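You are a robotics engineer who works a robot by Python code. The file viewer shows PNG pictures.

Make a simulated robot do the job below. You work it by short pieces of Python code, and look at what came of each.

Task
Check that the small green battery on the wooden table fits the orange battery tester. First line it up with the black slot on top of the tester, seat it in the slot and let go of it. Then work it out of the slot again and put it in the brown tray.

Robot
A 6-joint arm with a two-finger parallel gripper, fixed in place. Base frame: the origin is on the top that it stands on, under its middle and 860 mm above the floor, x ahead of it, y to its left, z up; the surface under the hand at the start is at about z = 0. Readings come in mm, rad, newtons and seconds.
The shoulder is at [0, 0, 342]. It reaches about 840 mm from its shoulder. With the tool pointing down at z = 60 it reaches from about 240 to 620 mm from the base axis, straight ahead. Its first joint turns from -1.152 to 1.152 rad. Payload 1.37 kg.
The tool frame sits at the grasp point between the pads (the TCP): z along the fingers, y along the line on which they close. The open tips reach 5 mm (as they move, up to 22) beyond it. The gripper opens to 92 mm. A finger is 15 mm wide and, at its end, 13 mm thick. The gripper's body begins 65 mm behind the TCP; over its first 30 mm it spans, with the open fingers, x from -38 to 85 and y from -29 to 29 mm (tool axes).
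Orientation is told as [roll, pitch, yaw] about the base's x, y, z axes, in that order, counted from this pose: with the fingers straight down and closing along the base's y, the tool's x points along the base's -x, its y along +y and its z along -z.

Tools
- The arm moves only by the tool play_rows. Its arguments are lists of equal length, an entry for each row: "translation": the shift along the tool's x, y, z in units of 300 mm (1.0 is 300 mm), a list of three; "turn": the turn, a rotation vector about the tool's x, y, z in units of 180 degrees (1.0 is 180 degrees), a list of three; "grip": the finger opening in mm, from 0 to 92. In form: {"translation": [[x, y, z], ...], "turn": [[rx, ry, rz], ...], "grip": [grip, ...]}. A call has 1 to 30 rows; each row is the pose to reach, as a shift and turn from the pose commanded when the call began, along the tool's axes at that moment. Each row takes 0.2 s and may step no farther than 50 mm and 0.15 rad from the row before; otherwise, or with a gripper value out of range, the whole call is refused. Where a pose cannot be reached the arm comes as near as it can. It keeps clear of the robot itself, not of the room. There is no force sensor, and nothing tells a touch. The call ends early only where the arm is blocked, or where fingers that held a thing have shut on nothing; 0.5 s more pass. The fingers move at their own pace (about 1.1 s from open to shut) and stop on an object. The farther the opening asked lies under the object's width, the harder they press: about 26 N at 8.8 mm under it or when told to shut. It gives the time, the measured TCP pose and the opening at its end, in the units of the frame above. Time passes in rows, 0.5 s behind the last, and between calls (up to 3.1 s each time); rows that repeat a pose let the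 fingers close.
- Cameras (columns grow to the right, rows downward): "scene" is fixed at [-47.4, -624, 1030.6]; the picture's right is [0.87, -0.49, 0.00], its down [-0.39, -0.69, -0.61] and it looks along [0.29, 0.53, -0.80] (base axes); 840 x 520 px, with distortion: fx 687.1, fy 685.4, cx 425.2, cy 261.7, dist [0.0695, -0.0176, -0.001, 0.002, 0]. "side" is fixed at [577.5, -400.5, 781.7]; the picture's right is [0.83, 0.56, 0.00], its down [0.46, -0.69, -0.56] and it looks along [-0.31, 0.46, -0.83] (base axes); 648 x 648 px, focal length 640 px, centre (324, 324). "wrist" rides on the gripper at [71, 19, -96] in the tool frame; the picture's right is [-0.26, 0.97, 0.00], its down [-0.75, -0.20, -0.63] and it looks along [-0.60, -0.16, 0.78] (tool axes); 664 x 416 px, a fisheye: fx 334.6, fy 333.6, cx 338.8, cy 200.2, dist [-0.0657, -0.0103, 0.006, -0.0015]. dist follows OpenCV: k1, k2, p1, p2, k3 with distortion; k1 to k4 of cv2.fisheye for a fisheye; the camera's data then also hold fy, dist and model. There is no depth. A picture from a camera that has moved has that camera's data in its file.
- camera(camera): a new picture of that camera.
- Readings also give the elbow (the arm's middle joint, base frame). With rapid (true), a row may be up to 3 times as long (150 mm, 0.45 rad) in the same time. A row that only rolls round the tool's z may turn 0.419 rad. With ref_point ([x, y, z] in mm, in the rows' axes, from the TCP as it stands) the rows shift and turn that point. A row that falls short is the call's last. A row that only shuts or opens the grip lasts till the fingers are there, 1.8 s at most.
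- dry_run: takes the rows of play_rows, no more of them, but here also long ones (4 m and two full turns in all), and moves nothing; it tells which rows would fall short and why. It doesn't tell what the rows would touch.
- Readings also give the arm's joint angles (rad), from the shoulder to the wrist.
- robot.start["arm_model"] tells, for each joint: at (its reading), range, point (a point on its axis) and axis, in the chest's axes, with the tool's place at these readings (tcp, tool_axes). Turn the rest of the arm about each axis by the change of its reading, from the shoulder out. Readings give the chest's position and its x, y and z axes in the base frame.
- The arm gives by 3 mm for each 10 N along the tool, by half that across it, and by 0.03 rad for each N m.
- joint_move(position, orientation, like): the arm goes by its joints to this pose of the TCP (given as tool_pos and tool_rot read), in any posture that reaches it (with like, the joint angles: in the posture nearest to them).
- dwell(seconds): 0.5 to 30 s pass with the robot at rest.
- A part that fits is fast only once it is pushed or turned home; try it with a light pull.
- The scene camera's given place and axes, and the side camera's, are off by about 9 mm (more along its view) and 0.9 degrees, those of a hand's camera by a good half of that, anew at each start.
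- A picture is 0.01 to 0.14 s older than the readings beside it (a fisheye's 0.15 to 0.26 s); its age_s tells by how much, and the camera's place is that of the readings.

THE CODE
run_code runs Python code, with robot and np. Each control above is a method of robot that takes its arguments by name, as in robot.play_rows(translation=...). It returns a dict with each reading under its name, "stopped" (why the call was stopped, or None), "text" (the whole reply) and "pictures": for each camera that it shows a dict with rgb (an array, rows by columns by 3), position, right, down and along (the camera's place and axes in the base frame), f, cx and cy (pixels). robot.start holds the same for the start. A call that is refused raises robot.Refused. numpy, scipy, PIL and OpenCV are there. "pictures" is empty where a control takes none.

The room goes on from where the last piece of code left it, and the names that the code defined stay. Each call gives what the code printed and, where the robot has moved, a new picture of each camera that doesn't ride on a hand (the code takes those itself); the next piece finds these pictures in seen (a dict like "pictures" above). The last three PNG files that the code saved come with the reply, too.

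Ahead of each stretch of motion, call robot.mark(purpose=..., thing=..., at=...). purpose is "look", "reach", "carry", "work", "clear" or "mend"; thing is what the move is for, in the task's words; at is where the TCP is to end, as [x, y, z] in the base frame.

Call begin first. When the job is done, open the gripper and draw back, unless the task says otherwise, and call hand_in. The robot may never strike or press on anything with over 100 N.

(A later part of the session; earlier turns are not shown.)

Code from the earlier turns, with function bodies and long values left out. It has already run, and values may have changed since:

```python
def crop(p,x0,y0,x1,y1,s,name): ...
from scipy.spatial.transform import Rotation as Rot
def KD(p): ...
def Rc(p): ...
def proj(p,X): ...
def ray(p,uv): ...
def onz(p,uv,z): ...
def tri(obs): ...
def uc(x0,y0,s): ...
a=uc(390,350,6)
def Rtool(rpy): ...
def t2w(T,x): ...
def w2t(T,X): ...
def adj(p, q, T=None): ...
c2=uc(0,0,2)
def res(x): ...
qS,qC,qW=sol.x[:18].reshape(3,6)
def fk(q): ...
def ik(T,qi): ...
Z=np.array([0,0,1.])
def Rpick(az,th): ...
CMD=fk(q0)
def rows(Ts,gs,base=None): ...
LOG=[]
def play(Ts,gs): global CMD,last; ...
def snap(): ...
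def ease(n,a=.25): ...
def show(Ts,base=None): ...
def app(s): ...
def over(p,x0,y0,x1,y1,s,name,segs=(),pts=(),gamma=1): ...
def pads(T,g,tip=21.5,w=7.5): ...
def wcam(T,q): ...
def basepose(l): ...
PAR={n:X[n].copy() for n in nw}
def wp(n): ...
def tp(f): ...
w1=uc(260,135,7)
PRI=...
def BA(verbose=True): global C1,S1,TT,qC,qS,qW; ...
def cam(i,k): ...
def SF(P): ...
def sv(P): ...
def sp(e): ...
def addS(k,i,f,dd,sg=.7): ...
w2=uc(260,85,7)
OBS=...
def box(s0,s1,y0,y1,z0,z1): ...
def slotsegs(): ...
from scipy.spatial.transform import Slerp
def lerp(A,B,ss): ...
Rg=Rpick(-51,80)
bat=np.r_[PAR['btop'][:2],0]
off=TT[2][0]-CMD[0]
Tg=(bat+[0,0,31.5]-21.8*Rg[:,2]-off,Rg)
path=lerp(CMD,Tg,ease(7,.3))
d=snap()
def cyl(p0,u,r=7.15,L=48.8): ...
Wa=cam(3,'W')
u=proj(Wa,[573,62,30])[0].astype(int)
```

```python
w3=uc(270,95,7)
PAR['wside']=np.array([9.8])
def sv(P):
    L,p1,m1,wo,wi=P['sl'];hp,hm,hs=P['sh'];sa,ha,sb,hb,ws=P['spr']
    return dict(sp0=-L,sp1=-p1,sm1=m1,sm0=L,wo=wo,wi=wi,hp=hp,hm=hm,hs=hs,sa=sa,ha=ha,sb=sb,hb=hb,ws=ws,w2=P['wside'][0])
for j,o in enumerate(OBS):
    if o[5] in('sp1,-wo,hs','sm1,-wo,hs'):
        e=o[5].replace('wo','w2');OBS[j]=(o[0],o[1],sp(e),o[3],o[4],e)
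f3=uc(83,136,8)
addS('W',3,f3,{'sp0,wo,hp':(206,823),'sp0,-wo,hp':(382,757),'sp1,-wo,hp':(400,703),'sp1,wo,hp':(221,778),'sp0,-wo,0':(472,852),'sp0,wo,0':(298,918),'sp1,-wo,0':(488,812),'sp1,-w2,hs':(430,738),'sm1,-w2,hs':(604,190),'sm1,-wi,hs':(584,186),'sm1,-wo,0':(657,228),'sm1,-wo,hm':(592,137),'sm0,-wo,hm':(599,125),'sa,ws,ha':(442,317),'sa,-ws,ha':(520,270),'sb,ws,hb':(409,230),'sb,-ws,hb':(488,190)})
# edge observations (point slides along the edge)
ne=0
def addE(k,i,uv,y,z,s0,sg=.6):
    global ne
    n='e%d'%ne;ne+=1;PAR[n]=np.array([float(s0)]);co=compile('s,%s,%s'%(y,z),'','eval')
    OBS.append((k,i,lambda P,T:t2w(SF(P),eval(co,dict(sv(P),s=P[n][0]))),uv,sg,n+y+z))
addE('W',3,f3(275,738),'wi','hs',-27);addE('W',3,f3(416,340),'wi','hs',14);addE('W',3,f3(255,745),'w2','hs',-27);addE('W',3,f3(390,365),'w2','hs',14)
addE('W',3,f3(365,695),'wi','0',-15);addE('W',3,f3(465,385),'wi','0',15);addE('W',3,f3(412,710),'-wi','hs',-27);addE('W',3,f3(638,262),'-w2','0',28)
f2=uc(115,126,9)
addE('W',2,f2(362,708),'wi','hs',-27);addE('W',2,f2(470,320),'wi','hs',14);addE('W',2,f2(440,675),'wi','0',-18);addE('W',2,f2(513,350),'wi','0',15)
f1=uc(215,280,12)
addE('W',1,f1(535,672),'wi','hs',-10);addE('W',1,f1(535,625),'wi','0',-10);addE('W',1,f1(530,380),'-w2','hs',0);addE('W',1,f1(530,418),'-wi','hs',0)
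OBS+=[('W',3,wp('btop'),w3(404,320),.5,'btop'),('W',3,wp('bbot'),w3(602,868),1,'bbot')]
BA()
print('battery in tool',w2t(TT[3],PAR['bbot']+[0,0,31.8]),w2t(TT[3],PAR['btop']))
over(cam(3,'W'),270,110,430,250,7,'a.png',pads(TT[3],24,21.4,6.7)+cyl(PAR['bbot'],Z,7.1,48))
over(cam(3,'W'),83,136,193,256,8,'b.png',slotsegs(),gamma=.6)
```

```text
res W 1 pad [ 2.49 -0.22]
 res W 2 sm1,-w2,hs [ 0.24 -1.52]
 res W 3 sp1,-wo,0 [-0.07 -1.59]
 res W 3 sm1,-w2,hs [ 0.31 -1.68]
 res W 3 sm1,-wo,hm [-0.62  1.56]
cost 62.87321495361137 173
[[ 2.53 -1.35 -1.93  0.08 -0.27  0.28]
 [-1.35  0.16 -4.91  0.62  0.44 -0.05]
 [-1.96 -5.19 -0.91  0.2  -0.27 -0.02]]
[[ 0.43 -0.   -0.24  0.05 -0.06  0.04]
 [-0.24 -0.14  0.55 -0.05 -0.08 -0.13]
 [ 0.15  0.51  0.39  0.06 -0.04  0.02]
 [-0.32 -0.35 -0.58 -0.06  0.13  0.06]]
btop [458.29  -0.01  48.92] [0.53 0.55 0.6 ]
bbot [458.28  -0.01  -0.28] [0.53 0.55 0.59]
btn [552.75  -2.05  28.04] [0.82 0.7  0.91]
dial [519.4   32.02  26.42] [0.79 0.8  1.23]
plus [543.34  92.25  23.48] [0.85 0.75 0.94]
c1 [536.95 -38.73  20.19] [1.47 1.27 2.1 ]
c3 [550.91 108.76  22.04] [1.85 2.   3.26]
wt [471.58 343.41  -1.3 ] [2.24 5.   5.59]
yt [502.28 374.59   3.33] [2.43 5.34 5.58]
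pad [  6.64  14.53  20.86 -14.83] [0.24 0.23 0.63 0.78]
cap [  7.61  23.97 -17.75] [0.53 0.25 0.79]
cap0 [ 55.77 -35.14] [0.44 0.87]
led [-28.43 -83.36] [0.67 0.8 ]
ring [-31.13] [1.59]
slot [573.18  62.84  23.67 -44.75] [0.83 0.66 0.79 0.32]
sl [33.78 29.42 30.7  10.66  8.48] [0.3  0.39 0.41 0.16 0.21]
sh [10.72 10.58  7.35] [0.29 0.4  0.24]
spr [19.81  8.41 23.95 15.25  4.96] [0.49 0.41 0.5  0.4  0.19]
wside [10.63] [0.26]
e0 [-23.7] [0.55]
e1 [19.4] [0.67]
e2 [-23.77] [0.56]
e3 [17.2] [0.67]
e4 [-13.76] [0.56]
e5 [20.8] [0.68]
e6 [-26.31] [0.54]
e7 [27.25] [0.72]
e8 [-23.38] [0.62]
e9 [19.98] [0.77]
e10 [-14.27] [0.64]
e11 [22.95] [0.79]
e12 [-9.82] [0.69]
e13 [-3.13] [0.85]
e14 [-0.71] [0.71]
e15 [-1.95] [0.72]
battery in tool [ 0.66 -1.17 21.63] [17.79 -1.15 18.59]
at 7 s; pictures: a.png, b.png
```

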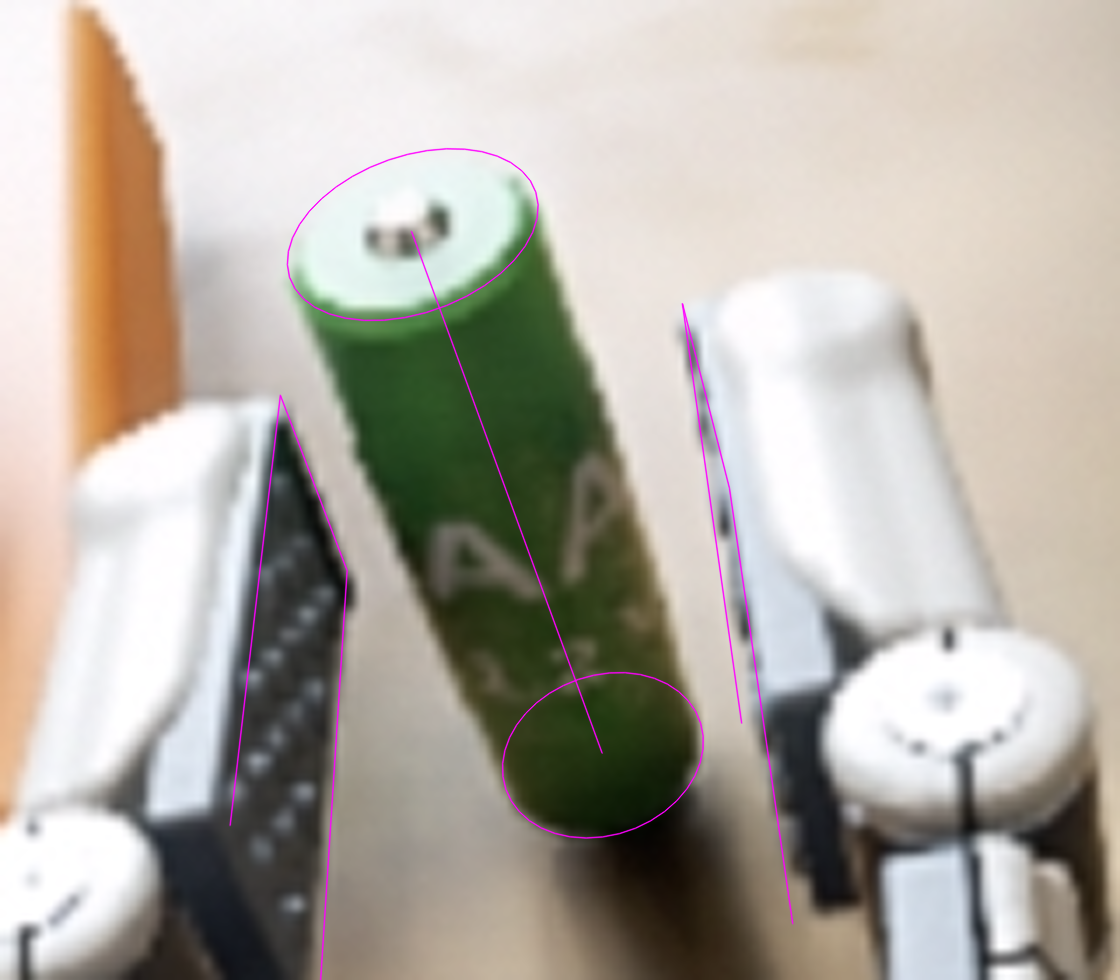

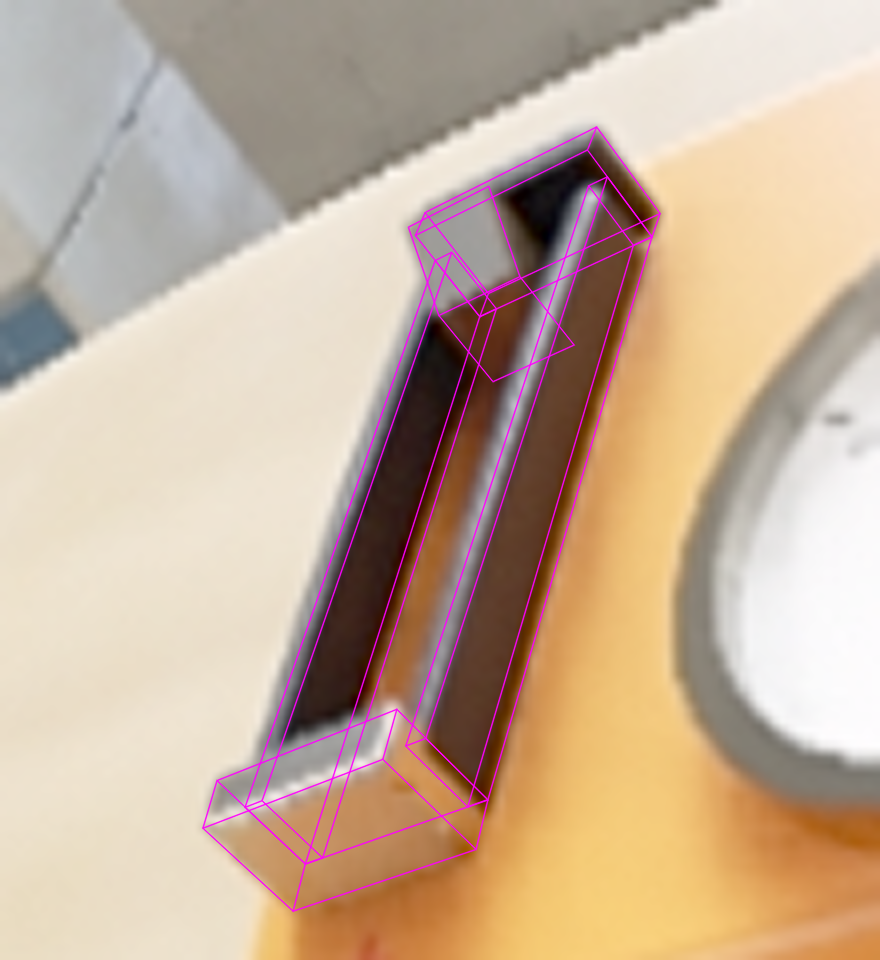

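```python
Tg2=(t2w(CMD,[0,-1.1,.3]),CMD[1])
play(lerp(CMD,Tg2,[.5,1,1,1]),[19,16,12.5,5])
d=snap()
over(cam(4,'W'),270,110,430,250,7,'a.png',pads(basepose(d),d['g'],21.6,6.7)+cyl(PAR['bbot'],Z,7.1,48))
over(cam(4,'C'),440,195,540,275,10,'c.png')
```

```text
time_s: 8.5
tool_pos: [445.5, 16.1, 35.1]
tool_rot: [-0.008, 1.395, 2.246]
gripper_width: 13.7
joint angles: [-0.468, 1.457, 0.0, 1.777, -1.799, 1.414, 0.093]
elbow: [319.2, 162.9, 350.0]
joints allow a turn about the tool's z of: [2.793, -2.967]
chest position: [0.5, -0.1, 341.9]
chest axes: [[1.0, 0.0, 0.0], [0.0, 1.0, 0.0], [0.0, 0.0, 1.0]]
cmd [445.22  16.41  35.25] meas-cmd [ 0.28 -0.31 -0.15] rot deg [ 0.11 -0.02  0.14] fk-cmd [-0.2  -0.61 -0.17]
at 9 s; pictures: scene, side, a.png, c.png
```

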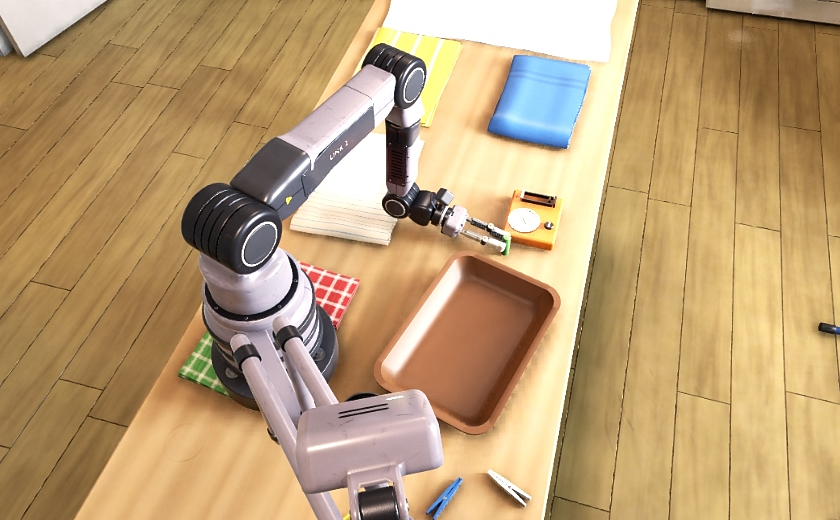

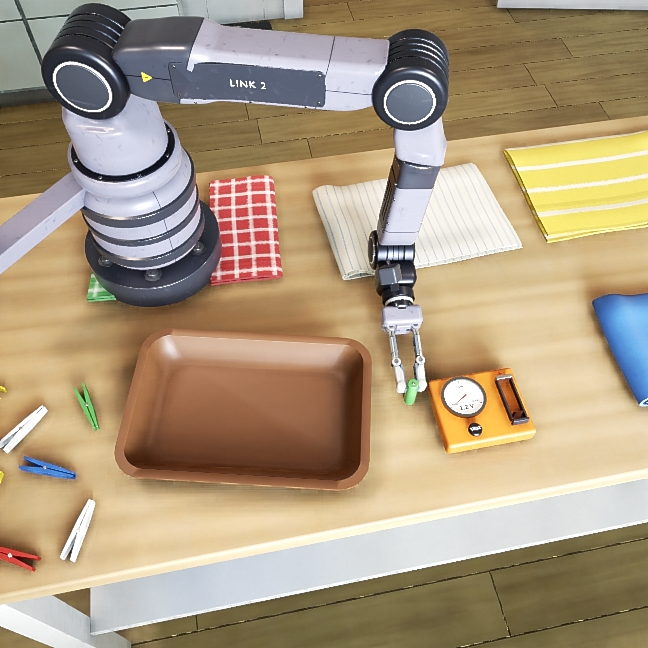

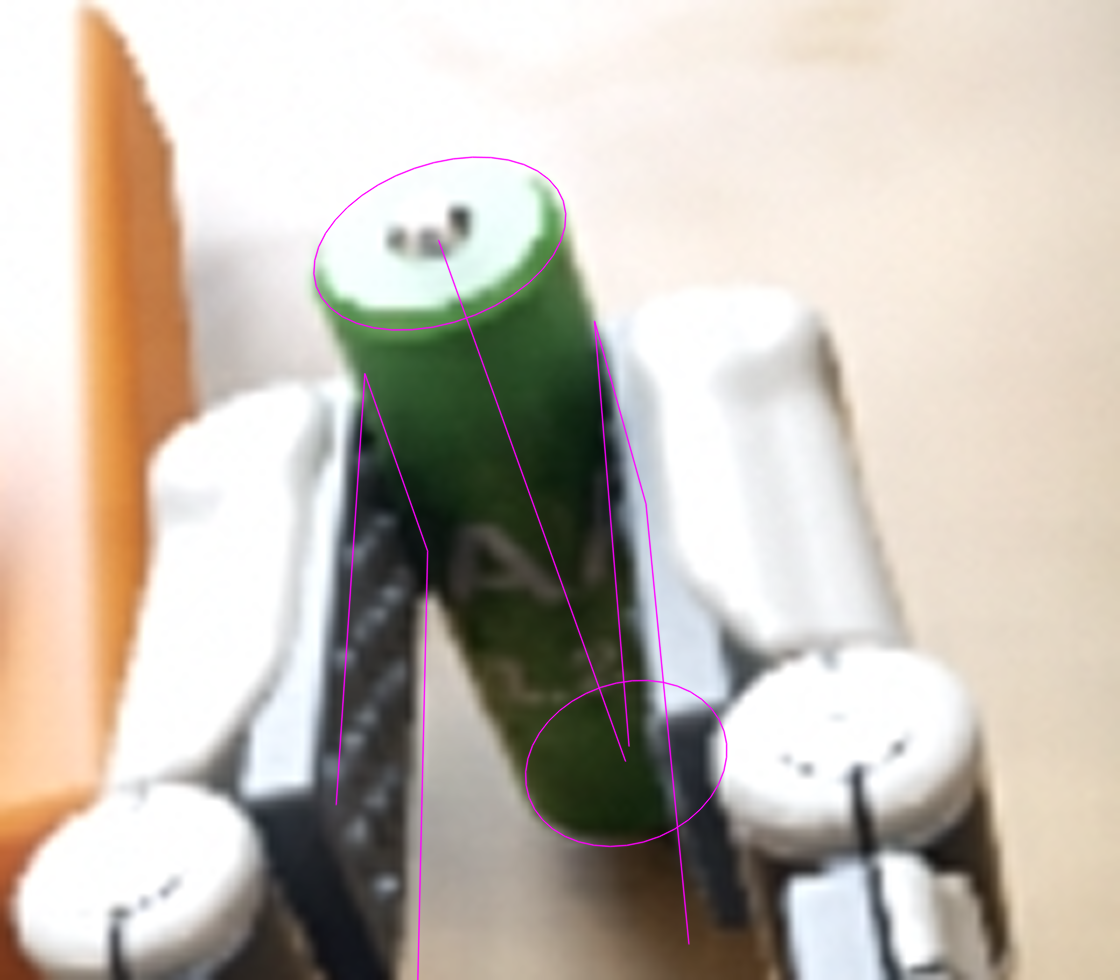

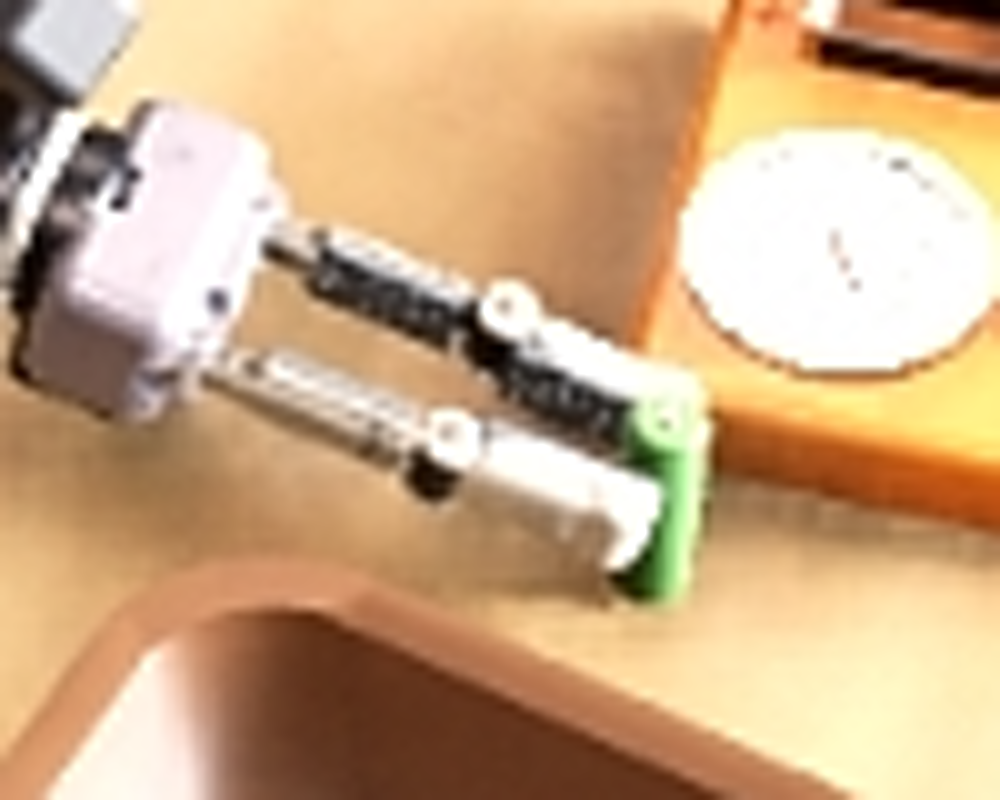

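```python
ub=np.array([np.sin(np.radians(80)),0,-np.cos(np.radians(80))]); mb=np.array([0.66,0,21.5])-31.8*ub  # minus end in tool
def slotpose(sm,hm,al,y=0,yaw=0):
    # minus-end centre at (sm,y,hm) in the slot frame, plus end raised by al degrees
    th=np.degrees(np.arctan2(-ub[2],ub[0]))
    R=Rpick(PAR['slot'][3]+180+yaw,al-th)
    return (t2w(SF(PAR),[sm,y,hm])-R@mb,R)
Th=slotpose(21,28,0)
print(Th[1]@ub,Th[0])
qa=ik(CMD,np.array(last['joint angles']))[0];qh,e=ik(Th,[-.18,1.2,0,1.25,-.3,.58,1.2]);print(qa,qh,e)
tipv=np.array([0,0,21.5]);A_=t2w(CMD,tipv);D_=t2w(Th,tipv);B_=A_+[0,0,95];C_=D_+[-5,0,70]
def car(s):
    p=(1-s)**3*A_+3*s*(1-s)**2*B_+3*s*s*(1-s)*C_+s**3*D_
    t=np.clip((s-.03)/.94,0,1);a_=.15;v=1/(1-a_)
    t=v*t*t/(2*a_) if t<a_ else (1-v*(1-t)**2/(2*a_) if t>1-a_ else v*(t-a_/2))
    R=fk(qa+(qh-qa)*t)[1];return (p-R@tipv,R)
path=[car(s) for s in ease(30,.06)]
B=CMD;q=qa
for T in path:
    q=ik(T,q)[0]
    print('minus',t2w(T,mb),'plus',t2w(T,mb+50*ub),'cube',t2w(T,[-38,0,-70]),'%.1f %.3f'%(np.linalg.norm(T[0]-B[0]),Rot.from_matrix(B[1].T@T[1]).magnitude()),q[4:]);B=T
```

```text
[-0.71  0.7  -0.  ] [563.32  72.61  72.96]
[-0.47  1.46  0.    1.77 -1.8   1.42  0.09] [-0.18  1.16  0.    1.27 -0.25  0.63  1.15] 1.4901824034494612e-26
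minus [458.64  -0.11   3.14] plus [458.64  -0.11  53.14] cube [397.71  75.13  12.76] 2.8 0.000 [-1.8   1.42  0.09]
minus [459.08   0.2   11.03] plus [459.06   0.17  61.03] cube [398.2   75.48  20.66] 7.9 0.001 [-1.8   1.41  0.09]
minus [460.54   1.38  19.95] plus [460.05   0.73  69.94] cube [400.9   77.6   29.98] 9.2 0.024 [-1.78  1.41  0.08]
minus [463.08   3.51  28.17] plus [461.44   1.43  78.1 ] cube [406.38  81.81  39.21] 8.9 0.055 [-1.73  1.39  0.08]
minus [466.74   6.51  35.77] plus [463.12   2.28  85.46] cube [414.75  87.75  48.58] 8.8 0.087 [-1.67  1.36  0.08]
minus [471.57  10.2   42.89] plus [464.98   3.3   91.97] cube [426.08  94.79  58.46] 8.9 0.119 [-1.58  1.33  0.09]
minus [477.25  14.12  49.56] plus [467.12   4.72  97.62] cube [438.81 101.46  68.55] 8.8 0.128 [-1.49  1.31  0.09]
minus [483.55  18.07  55.79] plus [469.61   6.61 102.42] cube [452.13 107.28  78.64] 8.7 0.130 [-1.4  1.3  0.1]
minus [490.36  21.98  61.57] plus [472.42   8.95 106.38] cube [465.83 112.14  88.69] 8.5 0.131 [-1.31  1.29  0.11]
minus [497.57  25.77  66.9 ] plus [475.53  11.72 109.53] cube [479.7  115.98  98.67] 8.4 0.132 [-1.22  1.28  0.13]
minus [505.08  29.38  71.79] plus [478.93  14.9  111.87] cube [493.5  118.74 108.51] 8.2 0.134 [-1.14  1.28  0.15]
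minus [512.76  32.77  76.22] plus [482.59  18.47 113.43] cube [507.01 120.38 118.14] 8.0 0.135 [-1.06  1.28  0.17]
minus [520.51  35.88  80.16] plus [486.5   22.38 114.24] cube [520.02 120.9  127.46] 7.7 0.136 [-0.98  1.28  0.2 ]
minus [528.2   38.67  83.6 ] plus [490.65  26.6  114.33] cube [532.34 120.31 136.37] 7.5 0.137 [-0.91  1.28  0.24]
minus [535.74  41.13  86.51] plus [495.01  31.09 113.72] cube [543.76 118.64 144.77] 7.2 0.137 [-0.84  1.28  0.29]
minus [543.    43.23  88.84] plus [499.57  35.8  112.46] cube [554.13 115.95 152.53] 6.9 0.138 [-0.77  1.27  0.35]
minus [549.9   44.98  90.56] plus [504.29  40.66 110.59] cube [563.28 112.3  159.53] 6.5 0.139 [-0.71  1.25  0.41]
minus [556.34  46.36  91.63] plus [509.15  45.63 108.14] cube [571.1  107.78 165.64] 6.2 0.140 [-0.65  1.23  0.47]
minus [562.25  47.38  92.02] plus [514.12  50.63 105.16] cube [577.48 102.5  170.74] 5.9 0.140 [-0.59  1.2   0.55]
minus [567.54  48.06  91.67] plus [519.14  55.6  101.68] cube [582.33  96.58 174.7 ] 5.6 0.141 [-0.53  1.16  0.63]
minus [572.16  48.43  90.55] plus [524.17  60.46  97.74] cube [585.61  90.14 177.42] 5.4 0.141 [-0.48  1.1   0.71]
minus [576.06  48.5   88.62] plus [529.15  65.14  93.38] cube [587.3   83.3  178.79] 5.2 0.141 [-0.43  1.04  0.79]
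minus [579.2   48.29  85.86] plus [534.03  69.56  88.63] cube [587.38  76.21 178.71] 5.2 0.142 [-0.38  0.96  0.87]
minus [581.54  47.85  82.24] plus [538.73  73.65  83.53] cube [585.9   68.99 177.11] 5.3 0.142 [-0.34  0.87  0.96]
minus [583.2   47.36  77.71] plus [543.1   77.22  78.1 ] cube [583.34  62.37 173.84] 5.5 0.133 [-0.3   0.78  1.04]
minus [584.61  47.24  72.31] plus [546.8   79.96  72.36] cube [581.25  57.89 168.96] 6.0 0.098 [-0.27  0.71  1.09]
minus [585.9   47.41  66.21] plus [549.66  81.86  66.2 ] cube [580.16  55.36 163.02] 6.4 0.063 [-0.25  0.66  1.13]
minus [587.1   47.76  59.56] plus [551.56  82.93  59.56] cube [580.31  54.58 156.38] 6.8 0.027 [-0.24  0.63  1.15]
minus [587.92  48.03  53.72] plus [552.41  83.23  53.72] cube [581.09  54.8  150.54] 5.9 0.001 [-0.24  0.63  1.15]
minus [588.1   48.05  51.67] plus [552.59  83.25  51.67] cube [581.27  54.82 148.49] 2.1 0.000 [-0.25  0.63  1.15]
at 9 s; pictures: none, as the robot has not moved
```

```python
print(robot.dry_run(**rows(path,5))['text'])
robot.mark(purpose='carry',thing='small green battery, lined up over the black slot',at=Th[0].round(1).tolist())
play(path,5)
d=snap()
Tb=basepose(d)
def batsegs(T): return cyl(t2w(T,mb),T[1]@ub,7.1,48)
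over(cam(5,'W'),270,100,430,260,6,'a.png',gamma=.7)
over(cam(5,'S'),470,335,560,435,10,'b.png',batsegs(Tb))
over(cam(5,'C'),505,150,580,220,13,'c.png',batsegs(Tb))
```

```text
every row is in reach
time_s: 14.8
tool_pos: [563.3, 72.1, 73.5]
tool_rot: [0.0, -0.176, -0.776]
gripper_width: 13.7
joint angles: [-0.176, 1.159, 0.0, 1.271, -0.248, 0.623, 1.148]
elbow: [334.3, 58.0, 457.0]
joints allow a turn about the tool's z of: [1.745, -4.189]
chest position: [0.5, -0.1, 341.9]
chest axes: [[1.0, 0.0, 0.0], [0.0, 1.0, 0.0], [0.0, 0.0, 1.0]]
cmd [563.32  72.61  72.96] meas-cmd [-0.02 -0.51  0.54] rot deg [-0.06 -0.06  0.29] fk-cmd [ 0.16 -0.59  0.22]
at 15 s; pictures: scene, side, a.png, b.png, c.png
```

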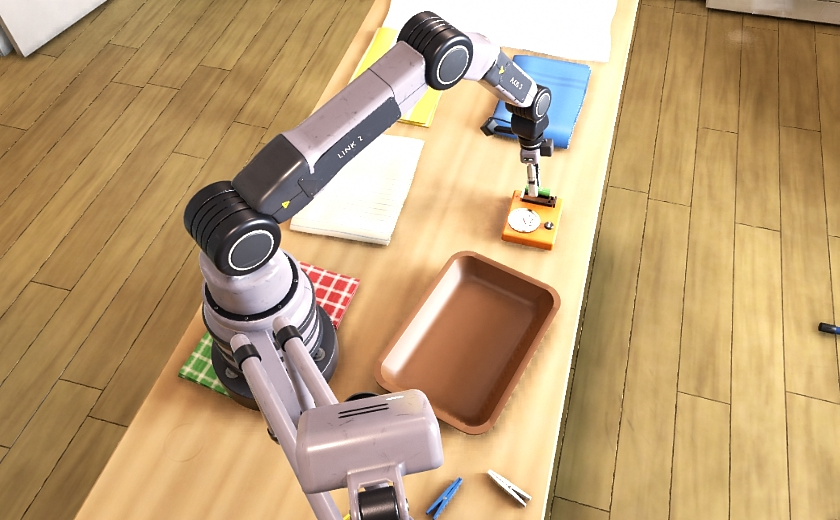

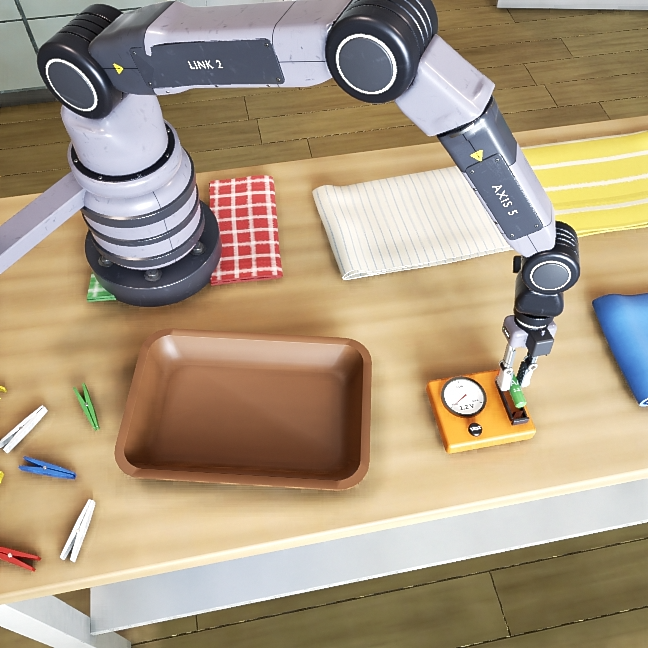

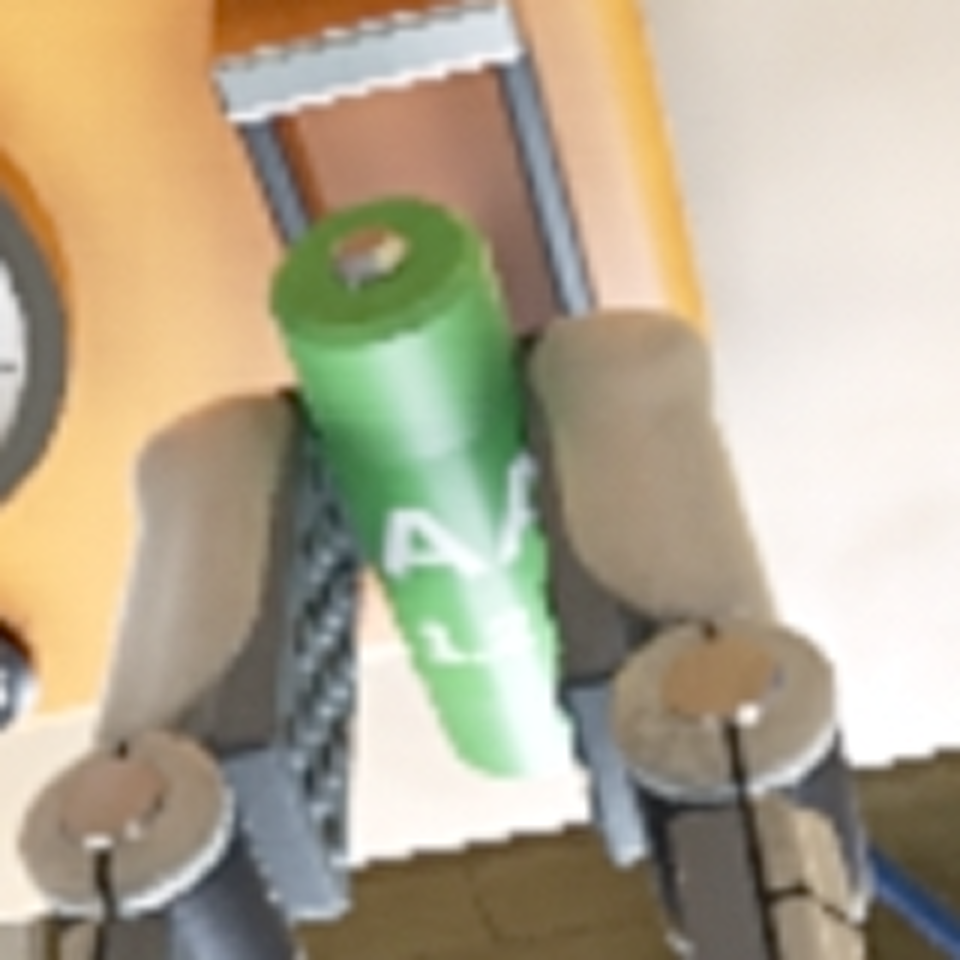

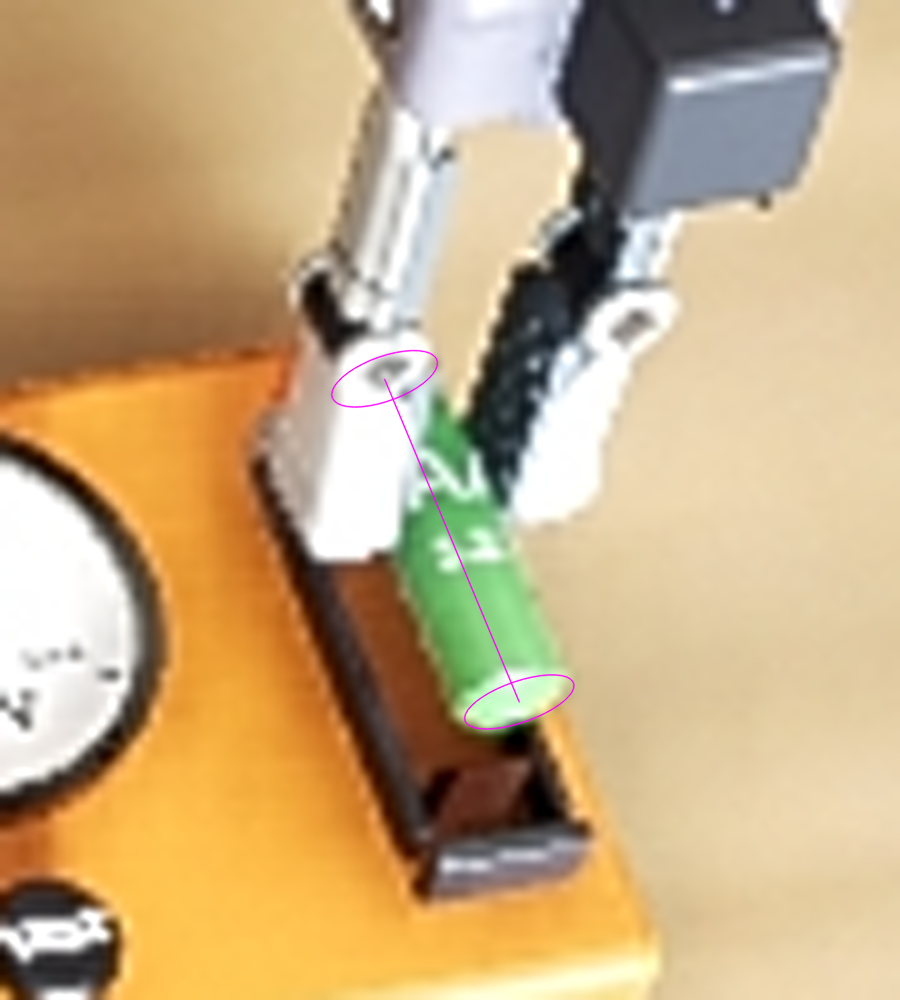

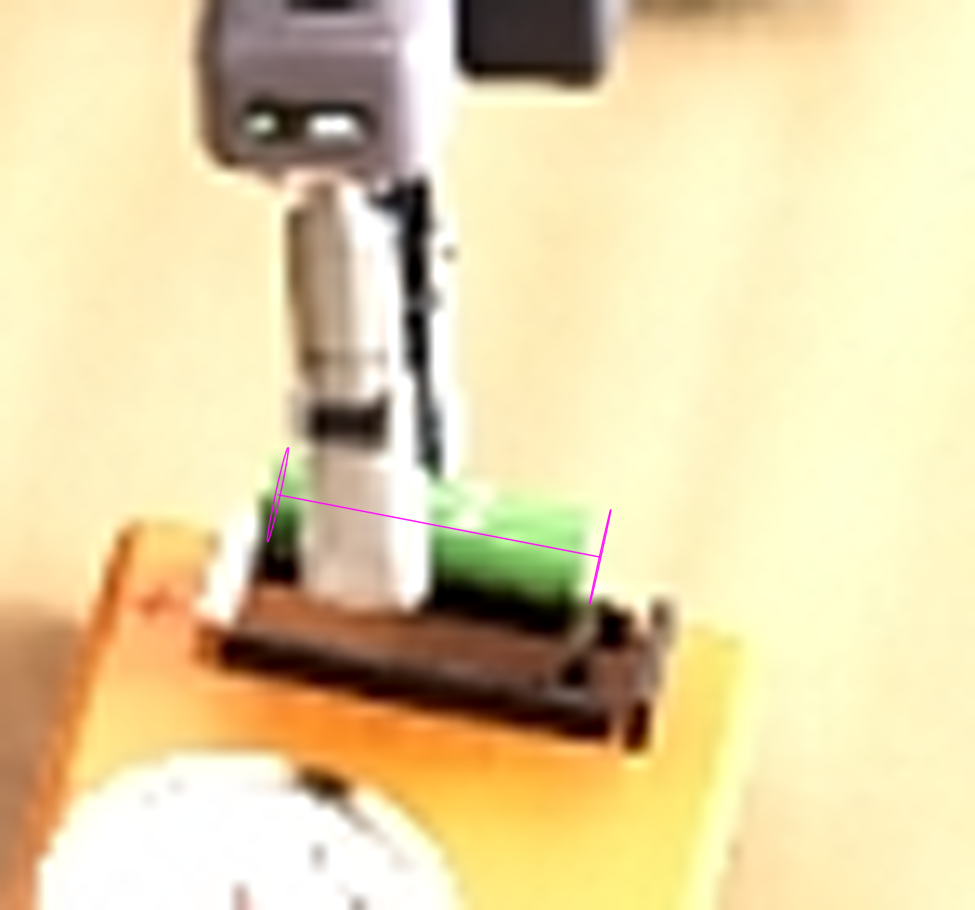

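```python
over(cam(5,'W'),280,65,400,185,9,'a.png',gamma=.8)
over(cam(5,'W'),280,65,400,185,9,'b.png',slotsegs()+batsegs(Tb),[PAR['plus']],gamma=.8)
crop(LOG[5]['W'],0,0,664,416,2,'c.png')
```

```text
at 15 s; pictures: a.png, b.png, c.png
```

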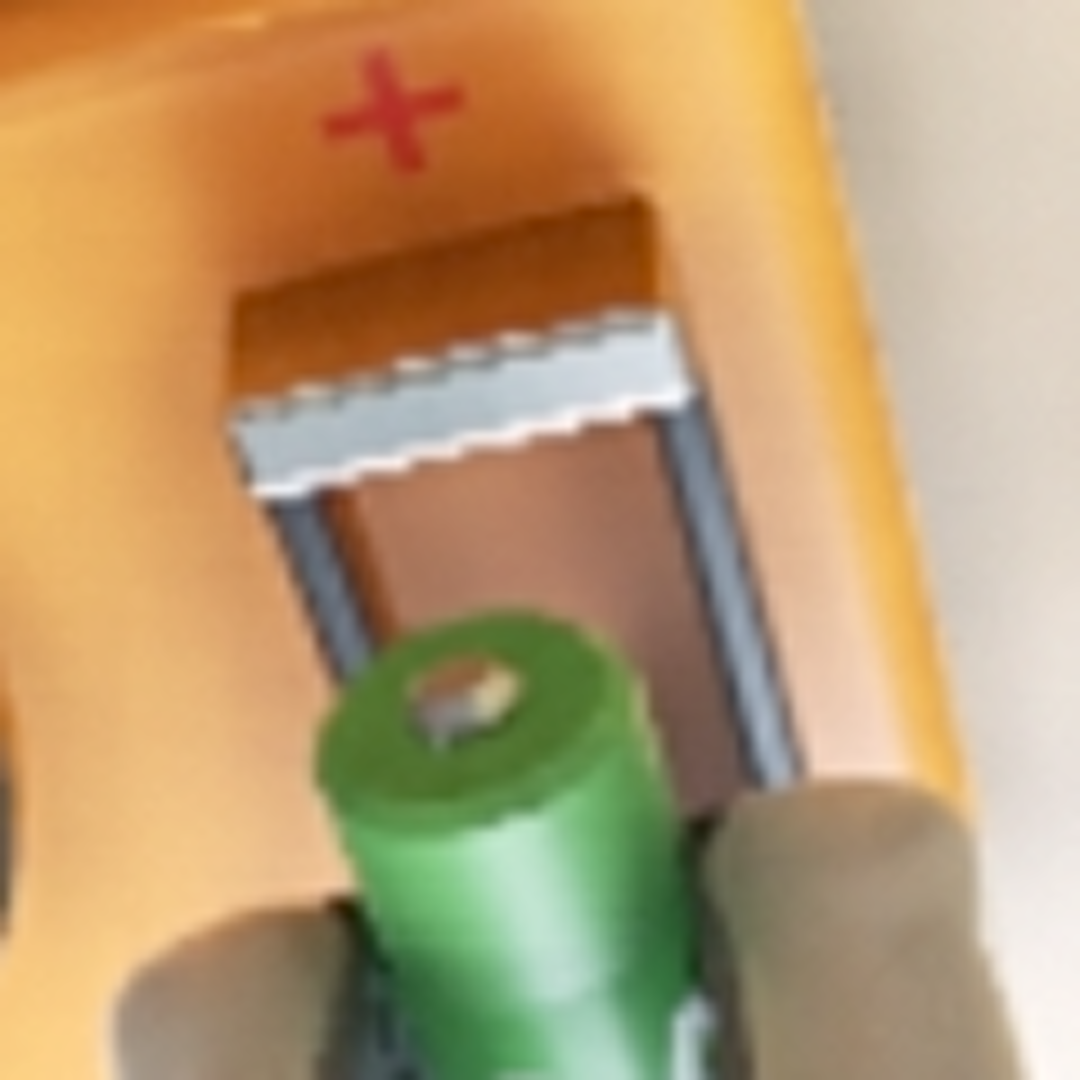

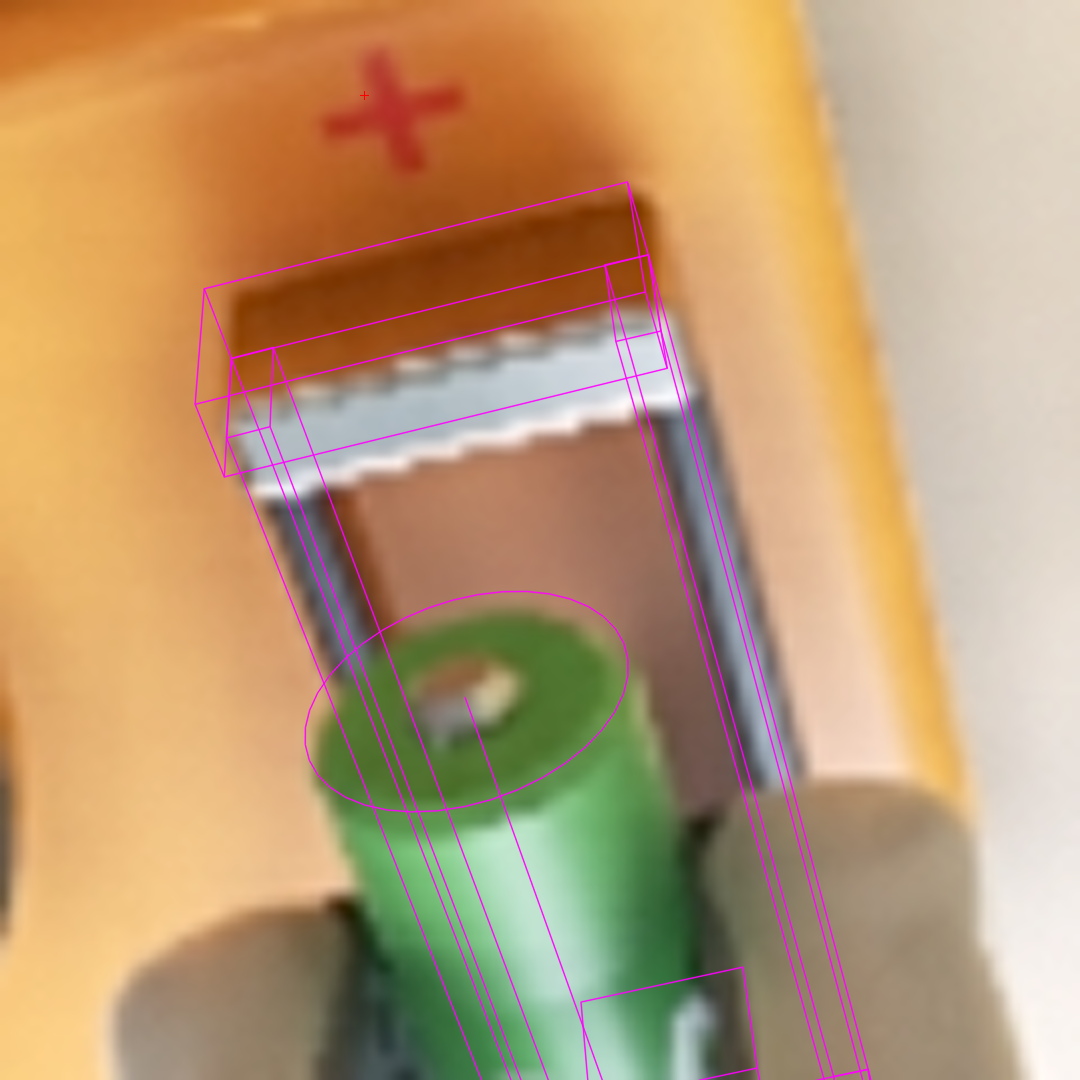

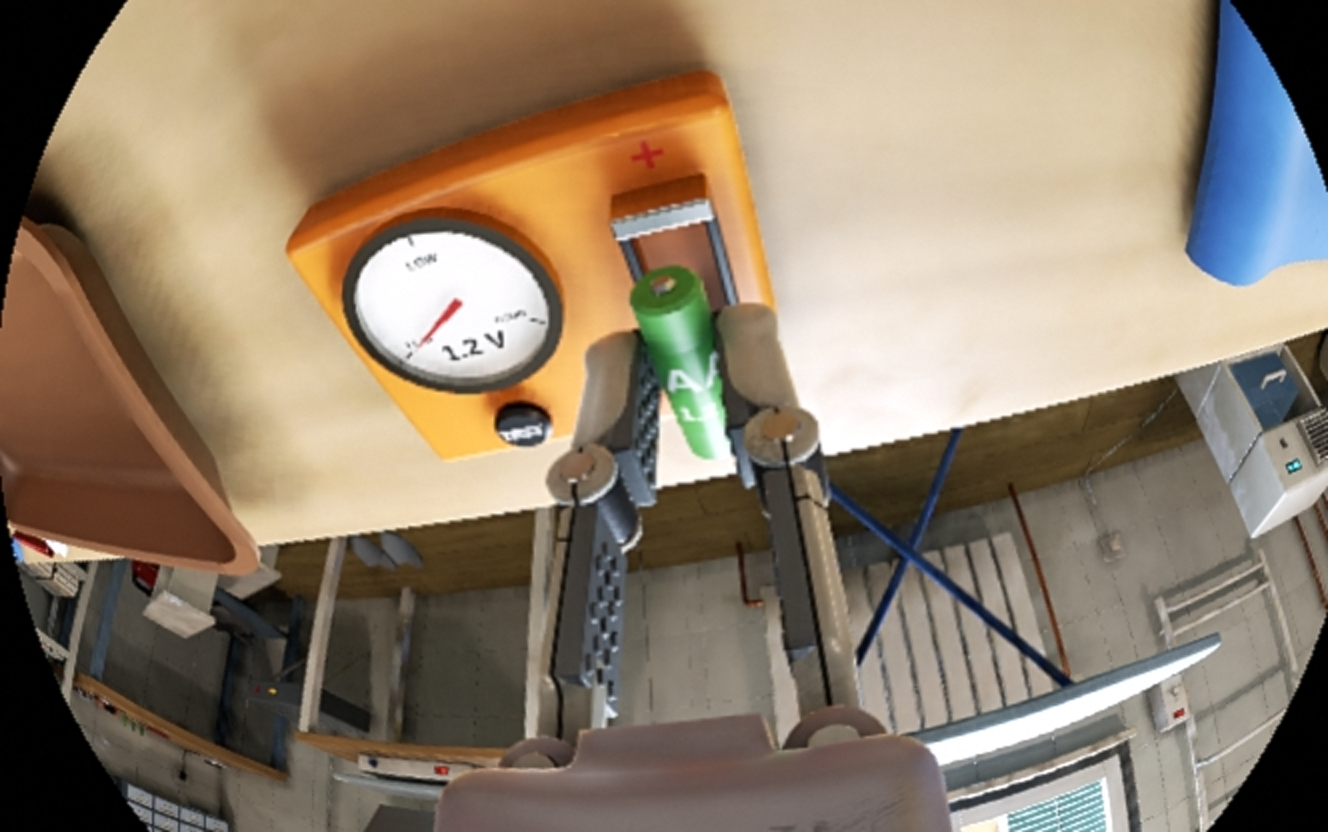

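```python
f5=uc(280,65,9);s5=uc(470,335,10);g5=uc(270,100,6)
addS('W',5,f5,{'sp0,-wo,0':(233,294),'sp0,wo,0':(648,194),'sp0,-wo,hp':(224,420),'sp0,wo,hp':(672,306),'sp1,-wo,hp':(252,502),'sp1,wo,hp':(697,396)},.5)
addE('W',5,f5(322,500),'-wi','hs',-26,.4);addE('W',5,f5(376,645),'-wi','hs',-17,.4);addE('W',5,f5(268,512),'-w2','hs',-26,.4);addE('W',5,f5(334,675),'-w2','hs',-17,.4)
addE('W',5,f5(657,430),'wi','hs',-26,.4);addE('W',5,f5(750,775),'wi','hs',-5,.4);addE('W',5,f5(711,420),'w2','hs',-26,.4);addE('W',5,f5(804,765),'w2','hs',-5,.4)
addE('W',5,f5(358,500),'-wi','0',-22,.5);addE('W',5,f5(398,620),'-wi','0',-14,.5)
PAR['cap5']=np.array([17.,-17.]);PAR['mb']=mb[[0,2]].copy()
for k,sx,sy,uv in(('W',1,-1,g5(112,795)),('W',1,1,g5(718,682)),('S',-1,-1,s5(387,372)),('S',-1,1,s5(633,325))):
    OBS.append((k,5,tp(lambda P,sx=sx,sy=sy:[sx*P['cap'][0],sy*P['cap5'][0],P['cap5'][1]]),uv,.5,'cap5'))
OBS+=[('W',5,wp('plus'),f5(393,112),.4,'plus'),('W',5,wp('btn'),c2(522,428),1,'btn'),('W',5,wp('dial'),c2(456,304),1.5,'dial'),('W',4,wp('btop'),f5(463,688),.5,'btop')]
OBS.append(('S',5,tp(lambda P:[P['mb'][0],0,P['mb'][1]]),s5(513,706),.6,'mb'))
PRI.append(lambda P:(P['mb']-[-30.7,27.])/.7)
import io,contextlib
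def BAq():
    s=io.StringIO()
    with contextlib.redirect_stdout(s): BA()
    print('\n'.join(l for l in s.getvalue().split('\n') if not(l[:1]=='e' and l[1].isdigit())))
BAq()
mb_=w2t(TT[4],PAR['bbot']);pb_=w2t(TT[4],PAR['btop']);print(mb_,pb_)
print('minus in slot',w2t(SF(PAR),t2w(TT[5],mb_)),'plus',w2t(SF(PAR),t2w(TT[5],pb_)),'off',TT[5][0]-CMD[0])
over(cam(5,'W'),280,65,400,245,6,'b.png',slotsegs()+cyl(t2w(TT[5],mb_),TT[5][1]@(pb_-mb_),7.1,48),[PAR['plus']],gamma=.8)
over(cam(3,'W'),83,136,193,256,8,'a.png',slotsegs(),gamma=.6)
```

```text
res W 1 pad [ 2.89 -0.29]
 res W 2 sm1,-w2,hs [ 0.44 -1.74]
 res W 3 sp1,-wo,0 [ 0.   -1.83]
 res W 3 sm1,-w2,hs [ 0.53 -1.85]
 res W 3 sm1,-wo,hm [-0.68  1.63]
 res W 1 e13wi0 [ 0.71 -1.08]
cost 76.69490194487794 211
[[ 2.89 -1.94 -2.56  0.13 -0.26  0.39]
 [-1.5   0.4  -5.51  0.61  0.43  0.03]
 [-2.27 -5.81 -1.92  0.34 -0.33  0.05]]
[[ 0.35  0.05 -0.16  0.08 -0.08  0.06]
 [ 0.03 -0.21  0.61 -0.07 -0.08 -0.15]
 [ 0.26  0.53  0.46  0.07 -0.05  0.01]
 [-0.22 -0.37 -0.58 -0.04  0.12  0.03]
 [-0.06  0.07 -0.12  0.    0.   -0.  ]
 [-0.37 -0.05 -0.11 -0.03  0.04  0.02]]
btop [458.5   -0.06  49.48] [0.43 0.43 0.48]
bbot [458.49  -0.05  -0.15] [0.43 0.43 0.53]
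btn [553.35  -1.67  27.84] [0.6  0.55 0.72]
dial [520.36  33.    24.95] [0.62 0.65 0.9 ]
plus [543.92  92.59  23.69] [0.51 0.51 0.66]
c1 [537.4  -38.62  20.47] [1.4  1.2  2.06]
c3 [551.25 109.25  22.03] [1.79 1.94 3.22]
wt [471.44 344.22  -1.65] [2.17 4.89 5.48]
yt [502.12 375.47   3.07] [2.34 5.2  5.47]
pad [  6.78  14.7   21.22 -14.53] [0.24 0.24 0.51 0.61]
cap [  8.35  24.06 -18.02] [0.39 0.23 0.62]
cap0 [ 55.94 -35.51] [0.4  0.72]
led [-28.29 -83.52] [0.65 0.74]
ring [-30.76] [1.53]
slot [573.62  63.23  23.96 -44.84] [0.51 0.47 0.6  0.22]
sl [33.92 29.12 30.86 10.64  8.27] [0.27 0.31 0.38 0.09 0.09]
sh [10.96 10.62  7.45] [0.24 0.38 0.23]
spr [19.93  8.44 24.09 15.31  4.98] [0.47 0.39 0.47 0.39 0.19]
wside [10.91] [0.1]
cap5 [ 16.32 -17.55] [0.17 0.65]
mb [-30.9   27.09] [0.59 0.64]

[-30.99   0.12  26.8 ] [17.88  0.07 18.15]
minus in slot [21.25 -0.85 28.22] plus [-28.37  -1.14  28.21] off [-0.38 -0.36  0.21]
at 15 s; pictures: b.png, a.png
```

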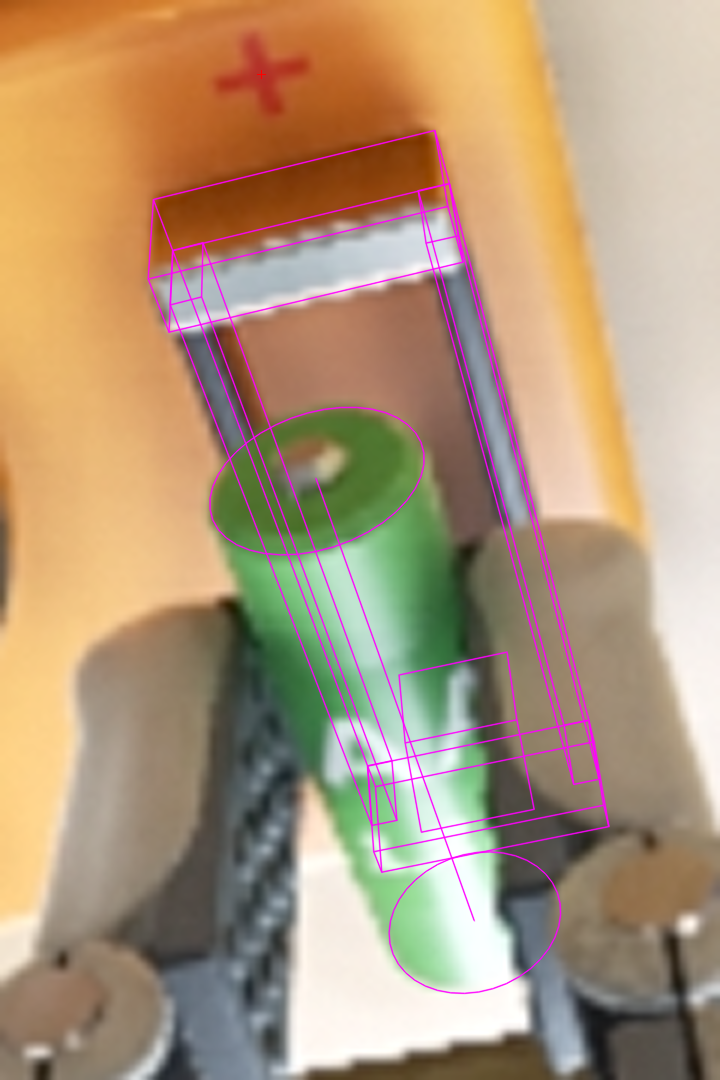

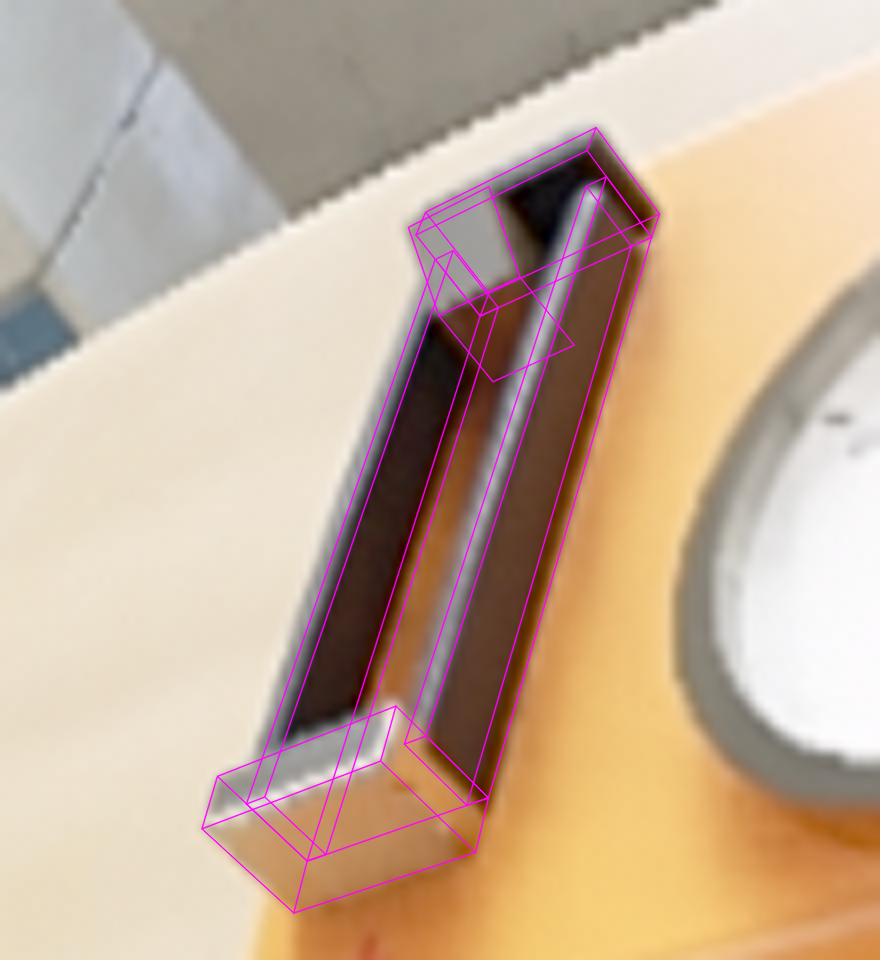

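```python
from scipy.interpolate import PchipInterpolator
mb=mb_.copy();mb[1]=0
offp=TT[5][0]-CMD[0];offR=TT[5][1]@CMD[1].T
def comp(T): return (T[0]-offp,offR.T@T[1])
key=PchipInterpolator([0,5,7,10],np.array([[21.25,28.2,0,-.9],[19.6,12.5,10.5,0],[20,8.9,12,0],[22.6,8.0,11,0]]))
path=[comp(slotpose(*key(i))) for i in range(1,11)]
robot.mark(purpose='work',thing='small green battery into the black slot',at=comp(slotpose(22,7.3,1.5))[0].round(1).tolist())
play(path,5)
d=snap();i=len(LOG)-1
Tb=(CMD[0]+offp,offR@CMD[1])
def look(i,T=None):
    Wc=cam(i,'W')
    if T is not None: Wc=dict(wcam(T,qW),rgb=LOG[i]['W']['rgb'])
    over(Wc,280,95,400,245,7,'a.png',slotsegs()[:6],[PAR['plus'],t2w(T or basepose(LOG[i]),pb_)],gamma=.8)
    over(cam(i,'S'),470,345,560,445,10,'b.png',slotsegs()[6:12])
    over(cam(i,'C'),505,160,580,230,13,'c.png')
look(i,Tb)
```

```text
time_s: 17.1
tool_pos: [568.6, 69.0, 60.2]
tool_rot: [0.006, 0.021, -0.787]
gripper_width: 13.7
joint angles: [-0.113, 1.248, 0.0, 1.087, 0.026, 0.815, 0.885]
elbow: [348.6, 38.7, 427.6]
joints allow a turn about the tool's z of: [2.094, -3.84]
chest position: [0.5, -0.1, 341.9]
chest axes: [[1.0, 0.0, 0.0], [0.0, 1.0, 0.0], [0.0, 0.0, 1.0]]
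cmd [568.39  69.17  59.09] meas-cmd [ 0.21 -0.17  1.11] rot deg [ 0.32 -0.1  -0.06] fk-cmd [-0.12 -0.94  0.87]
at 17 s; pictures: scene, side, a.png, b.png, c.png
```

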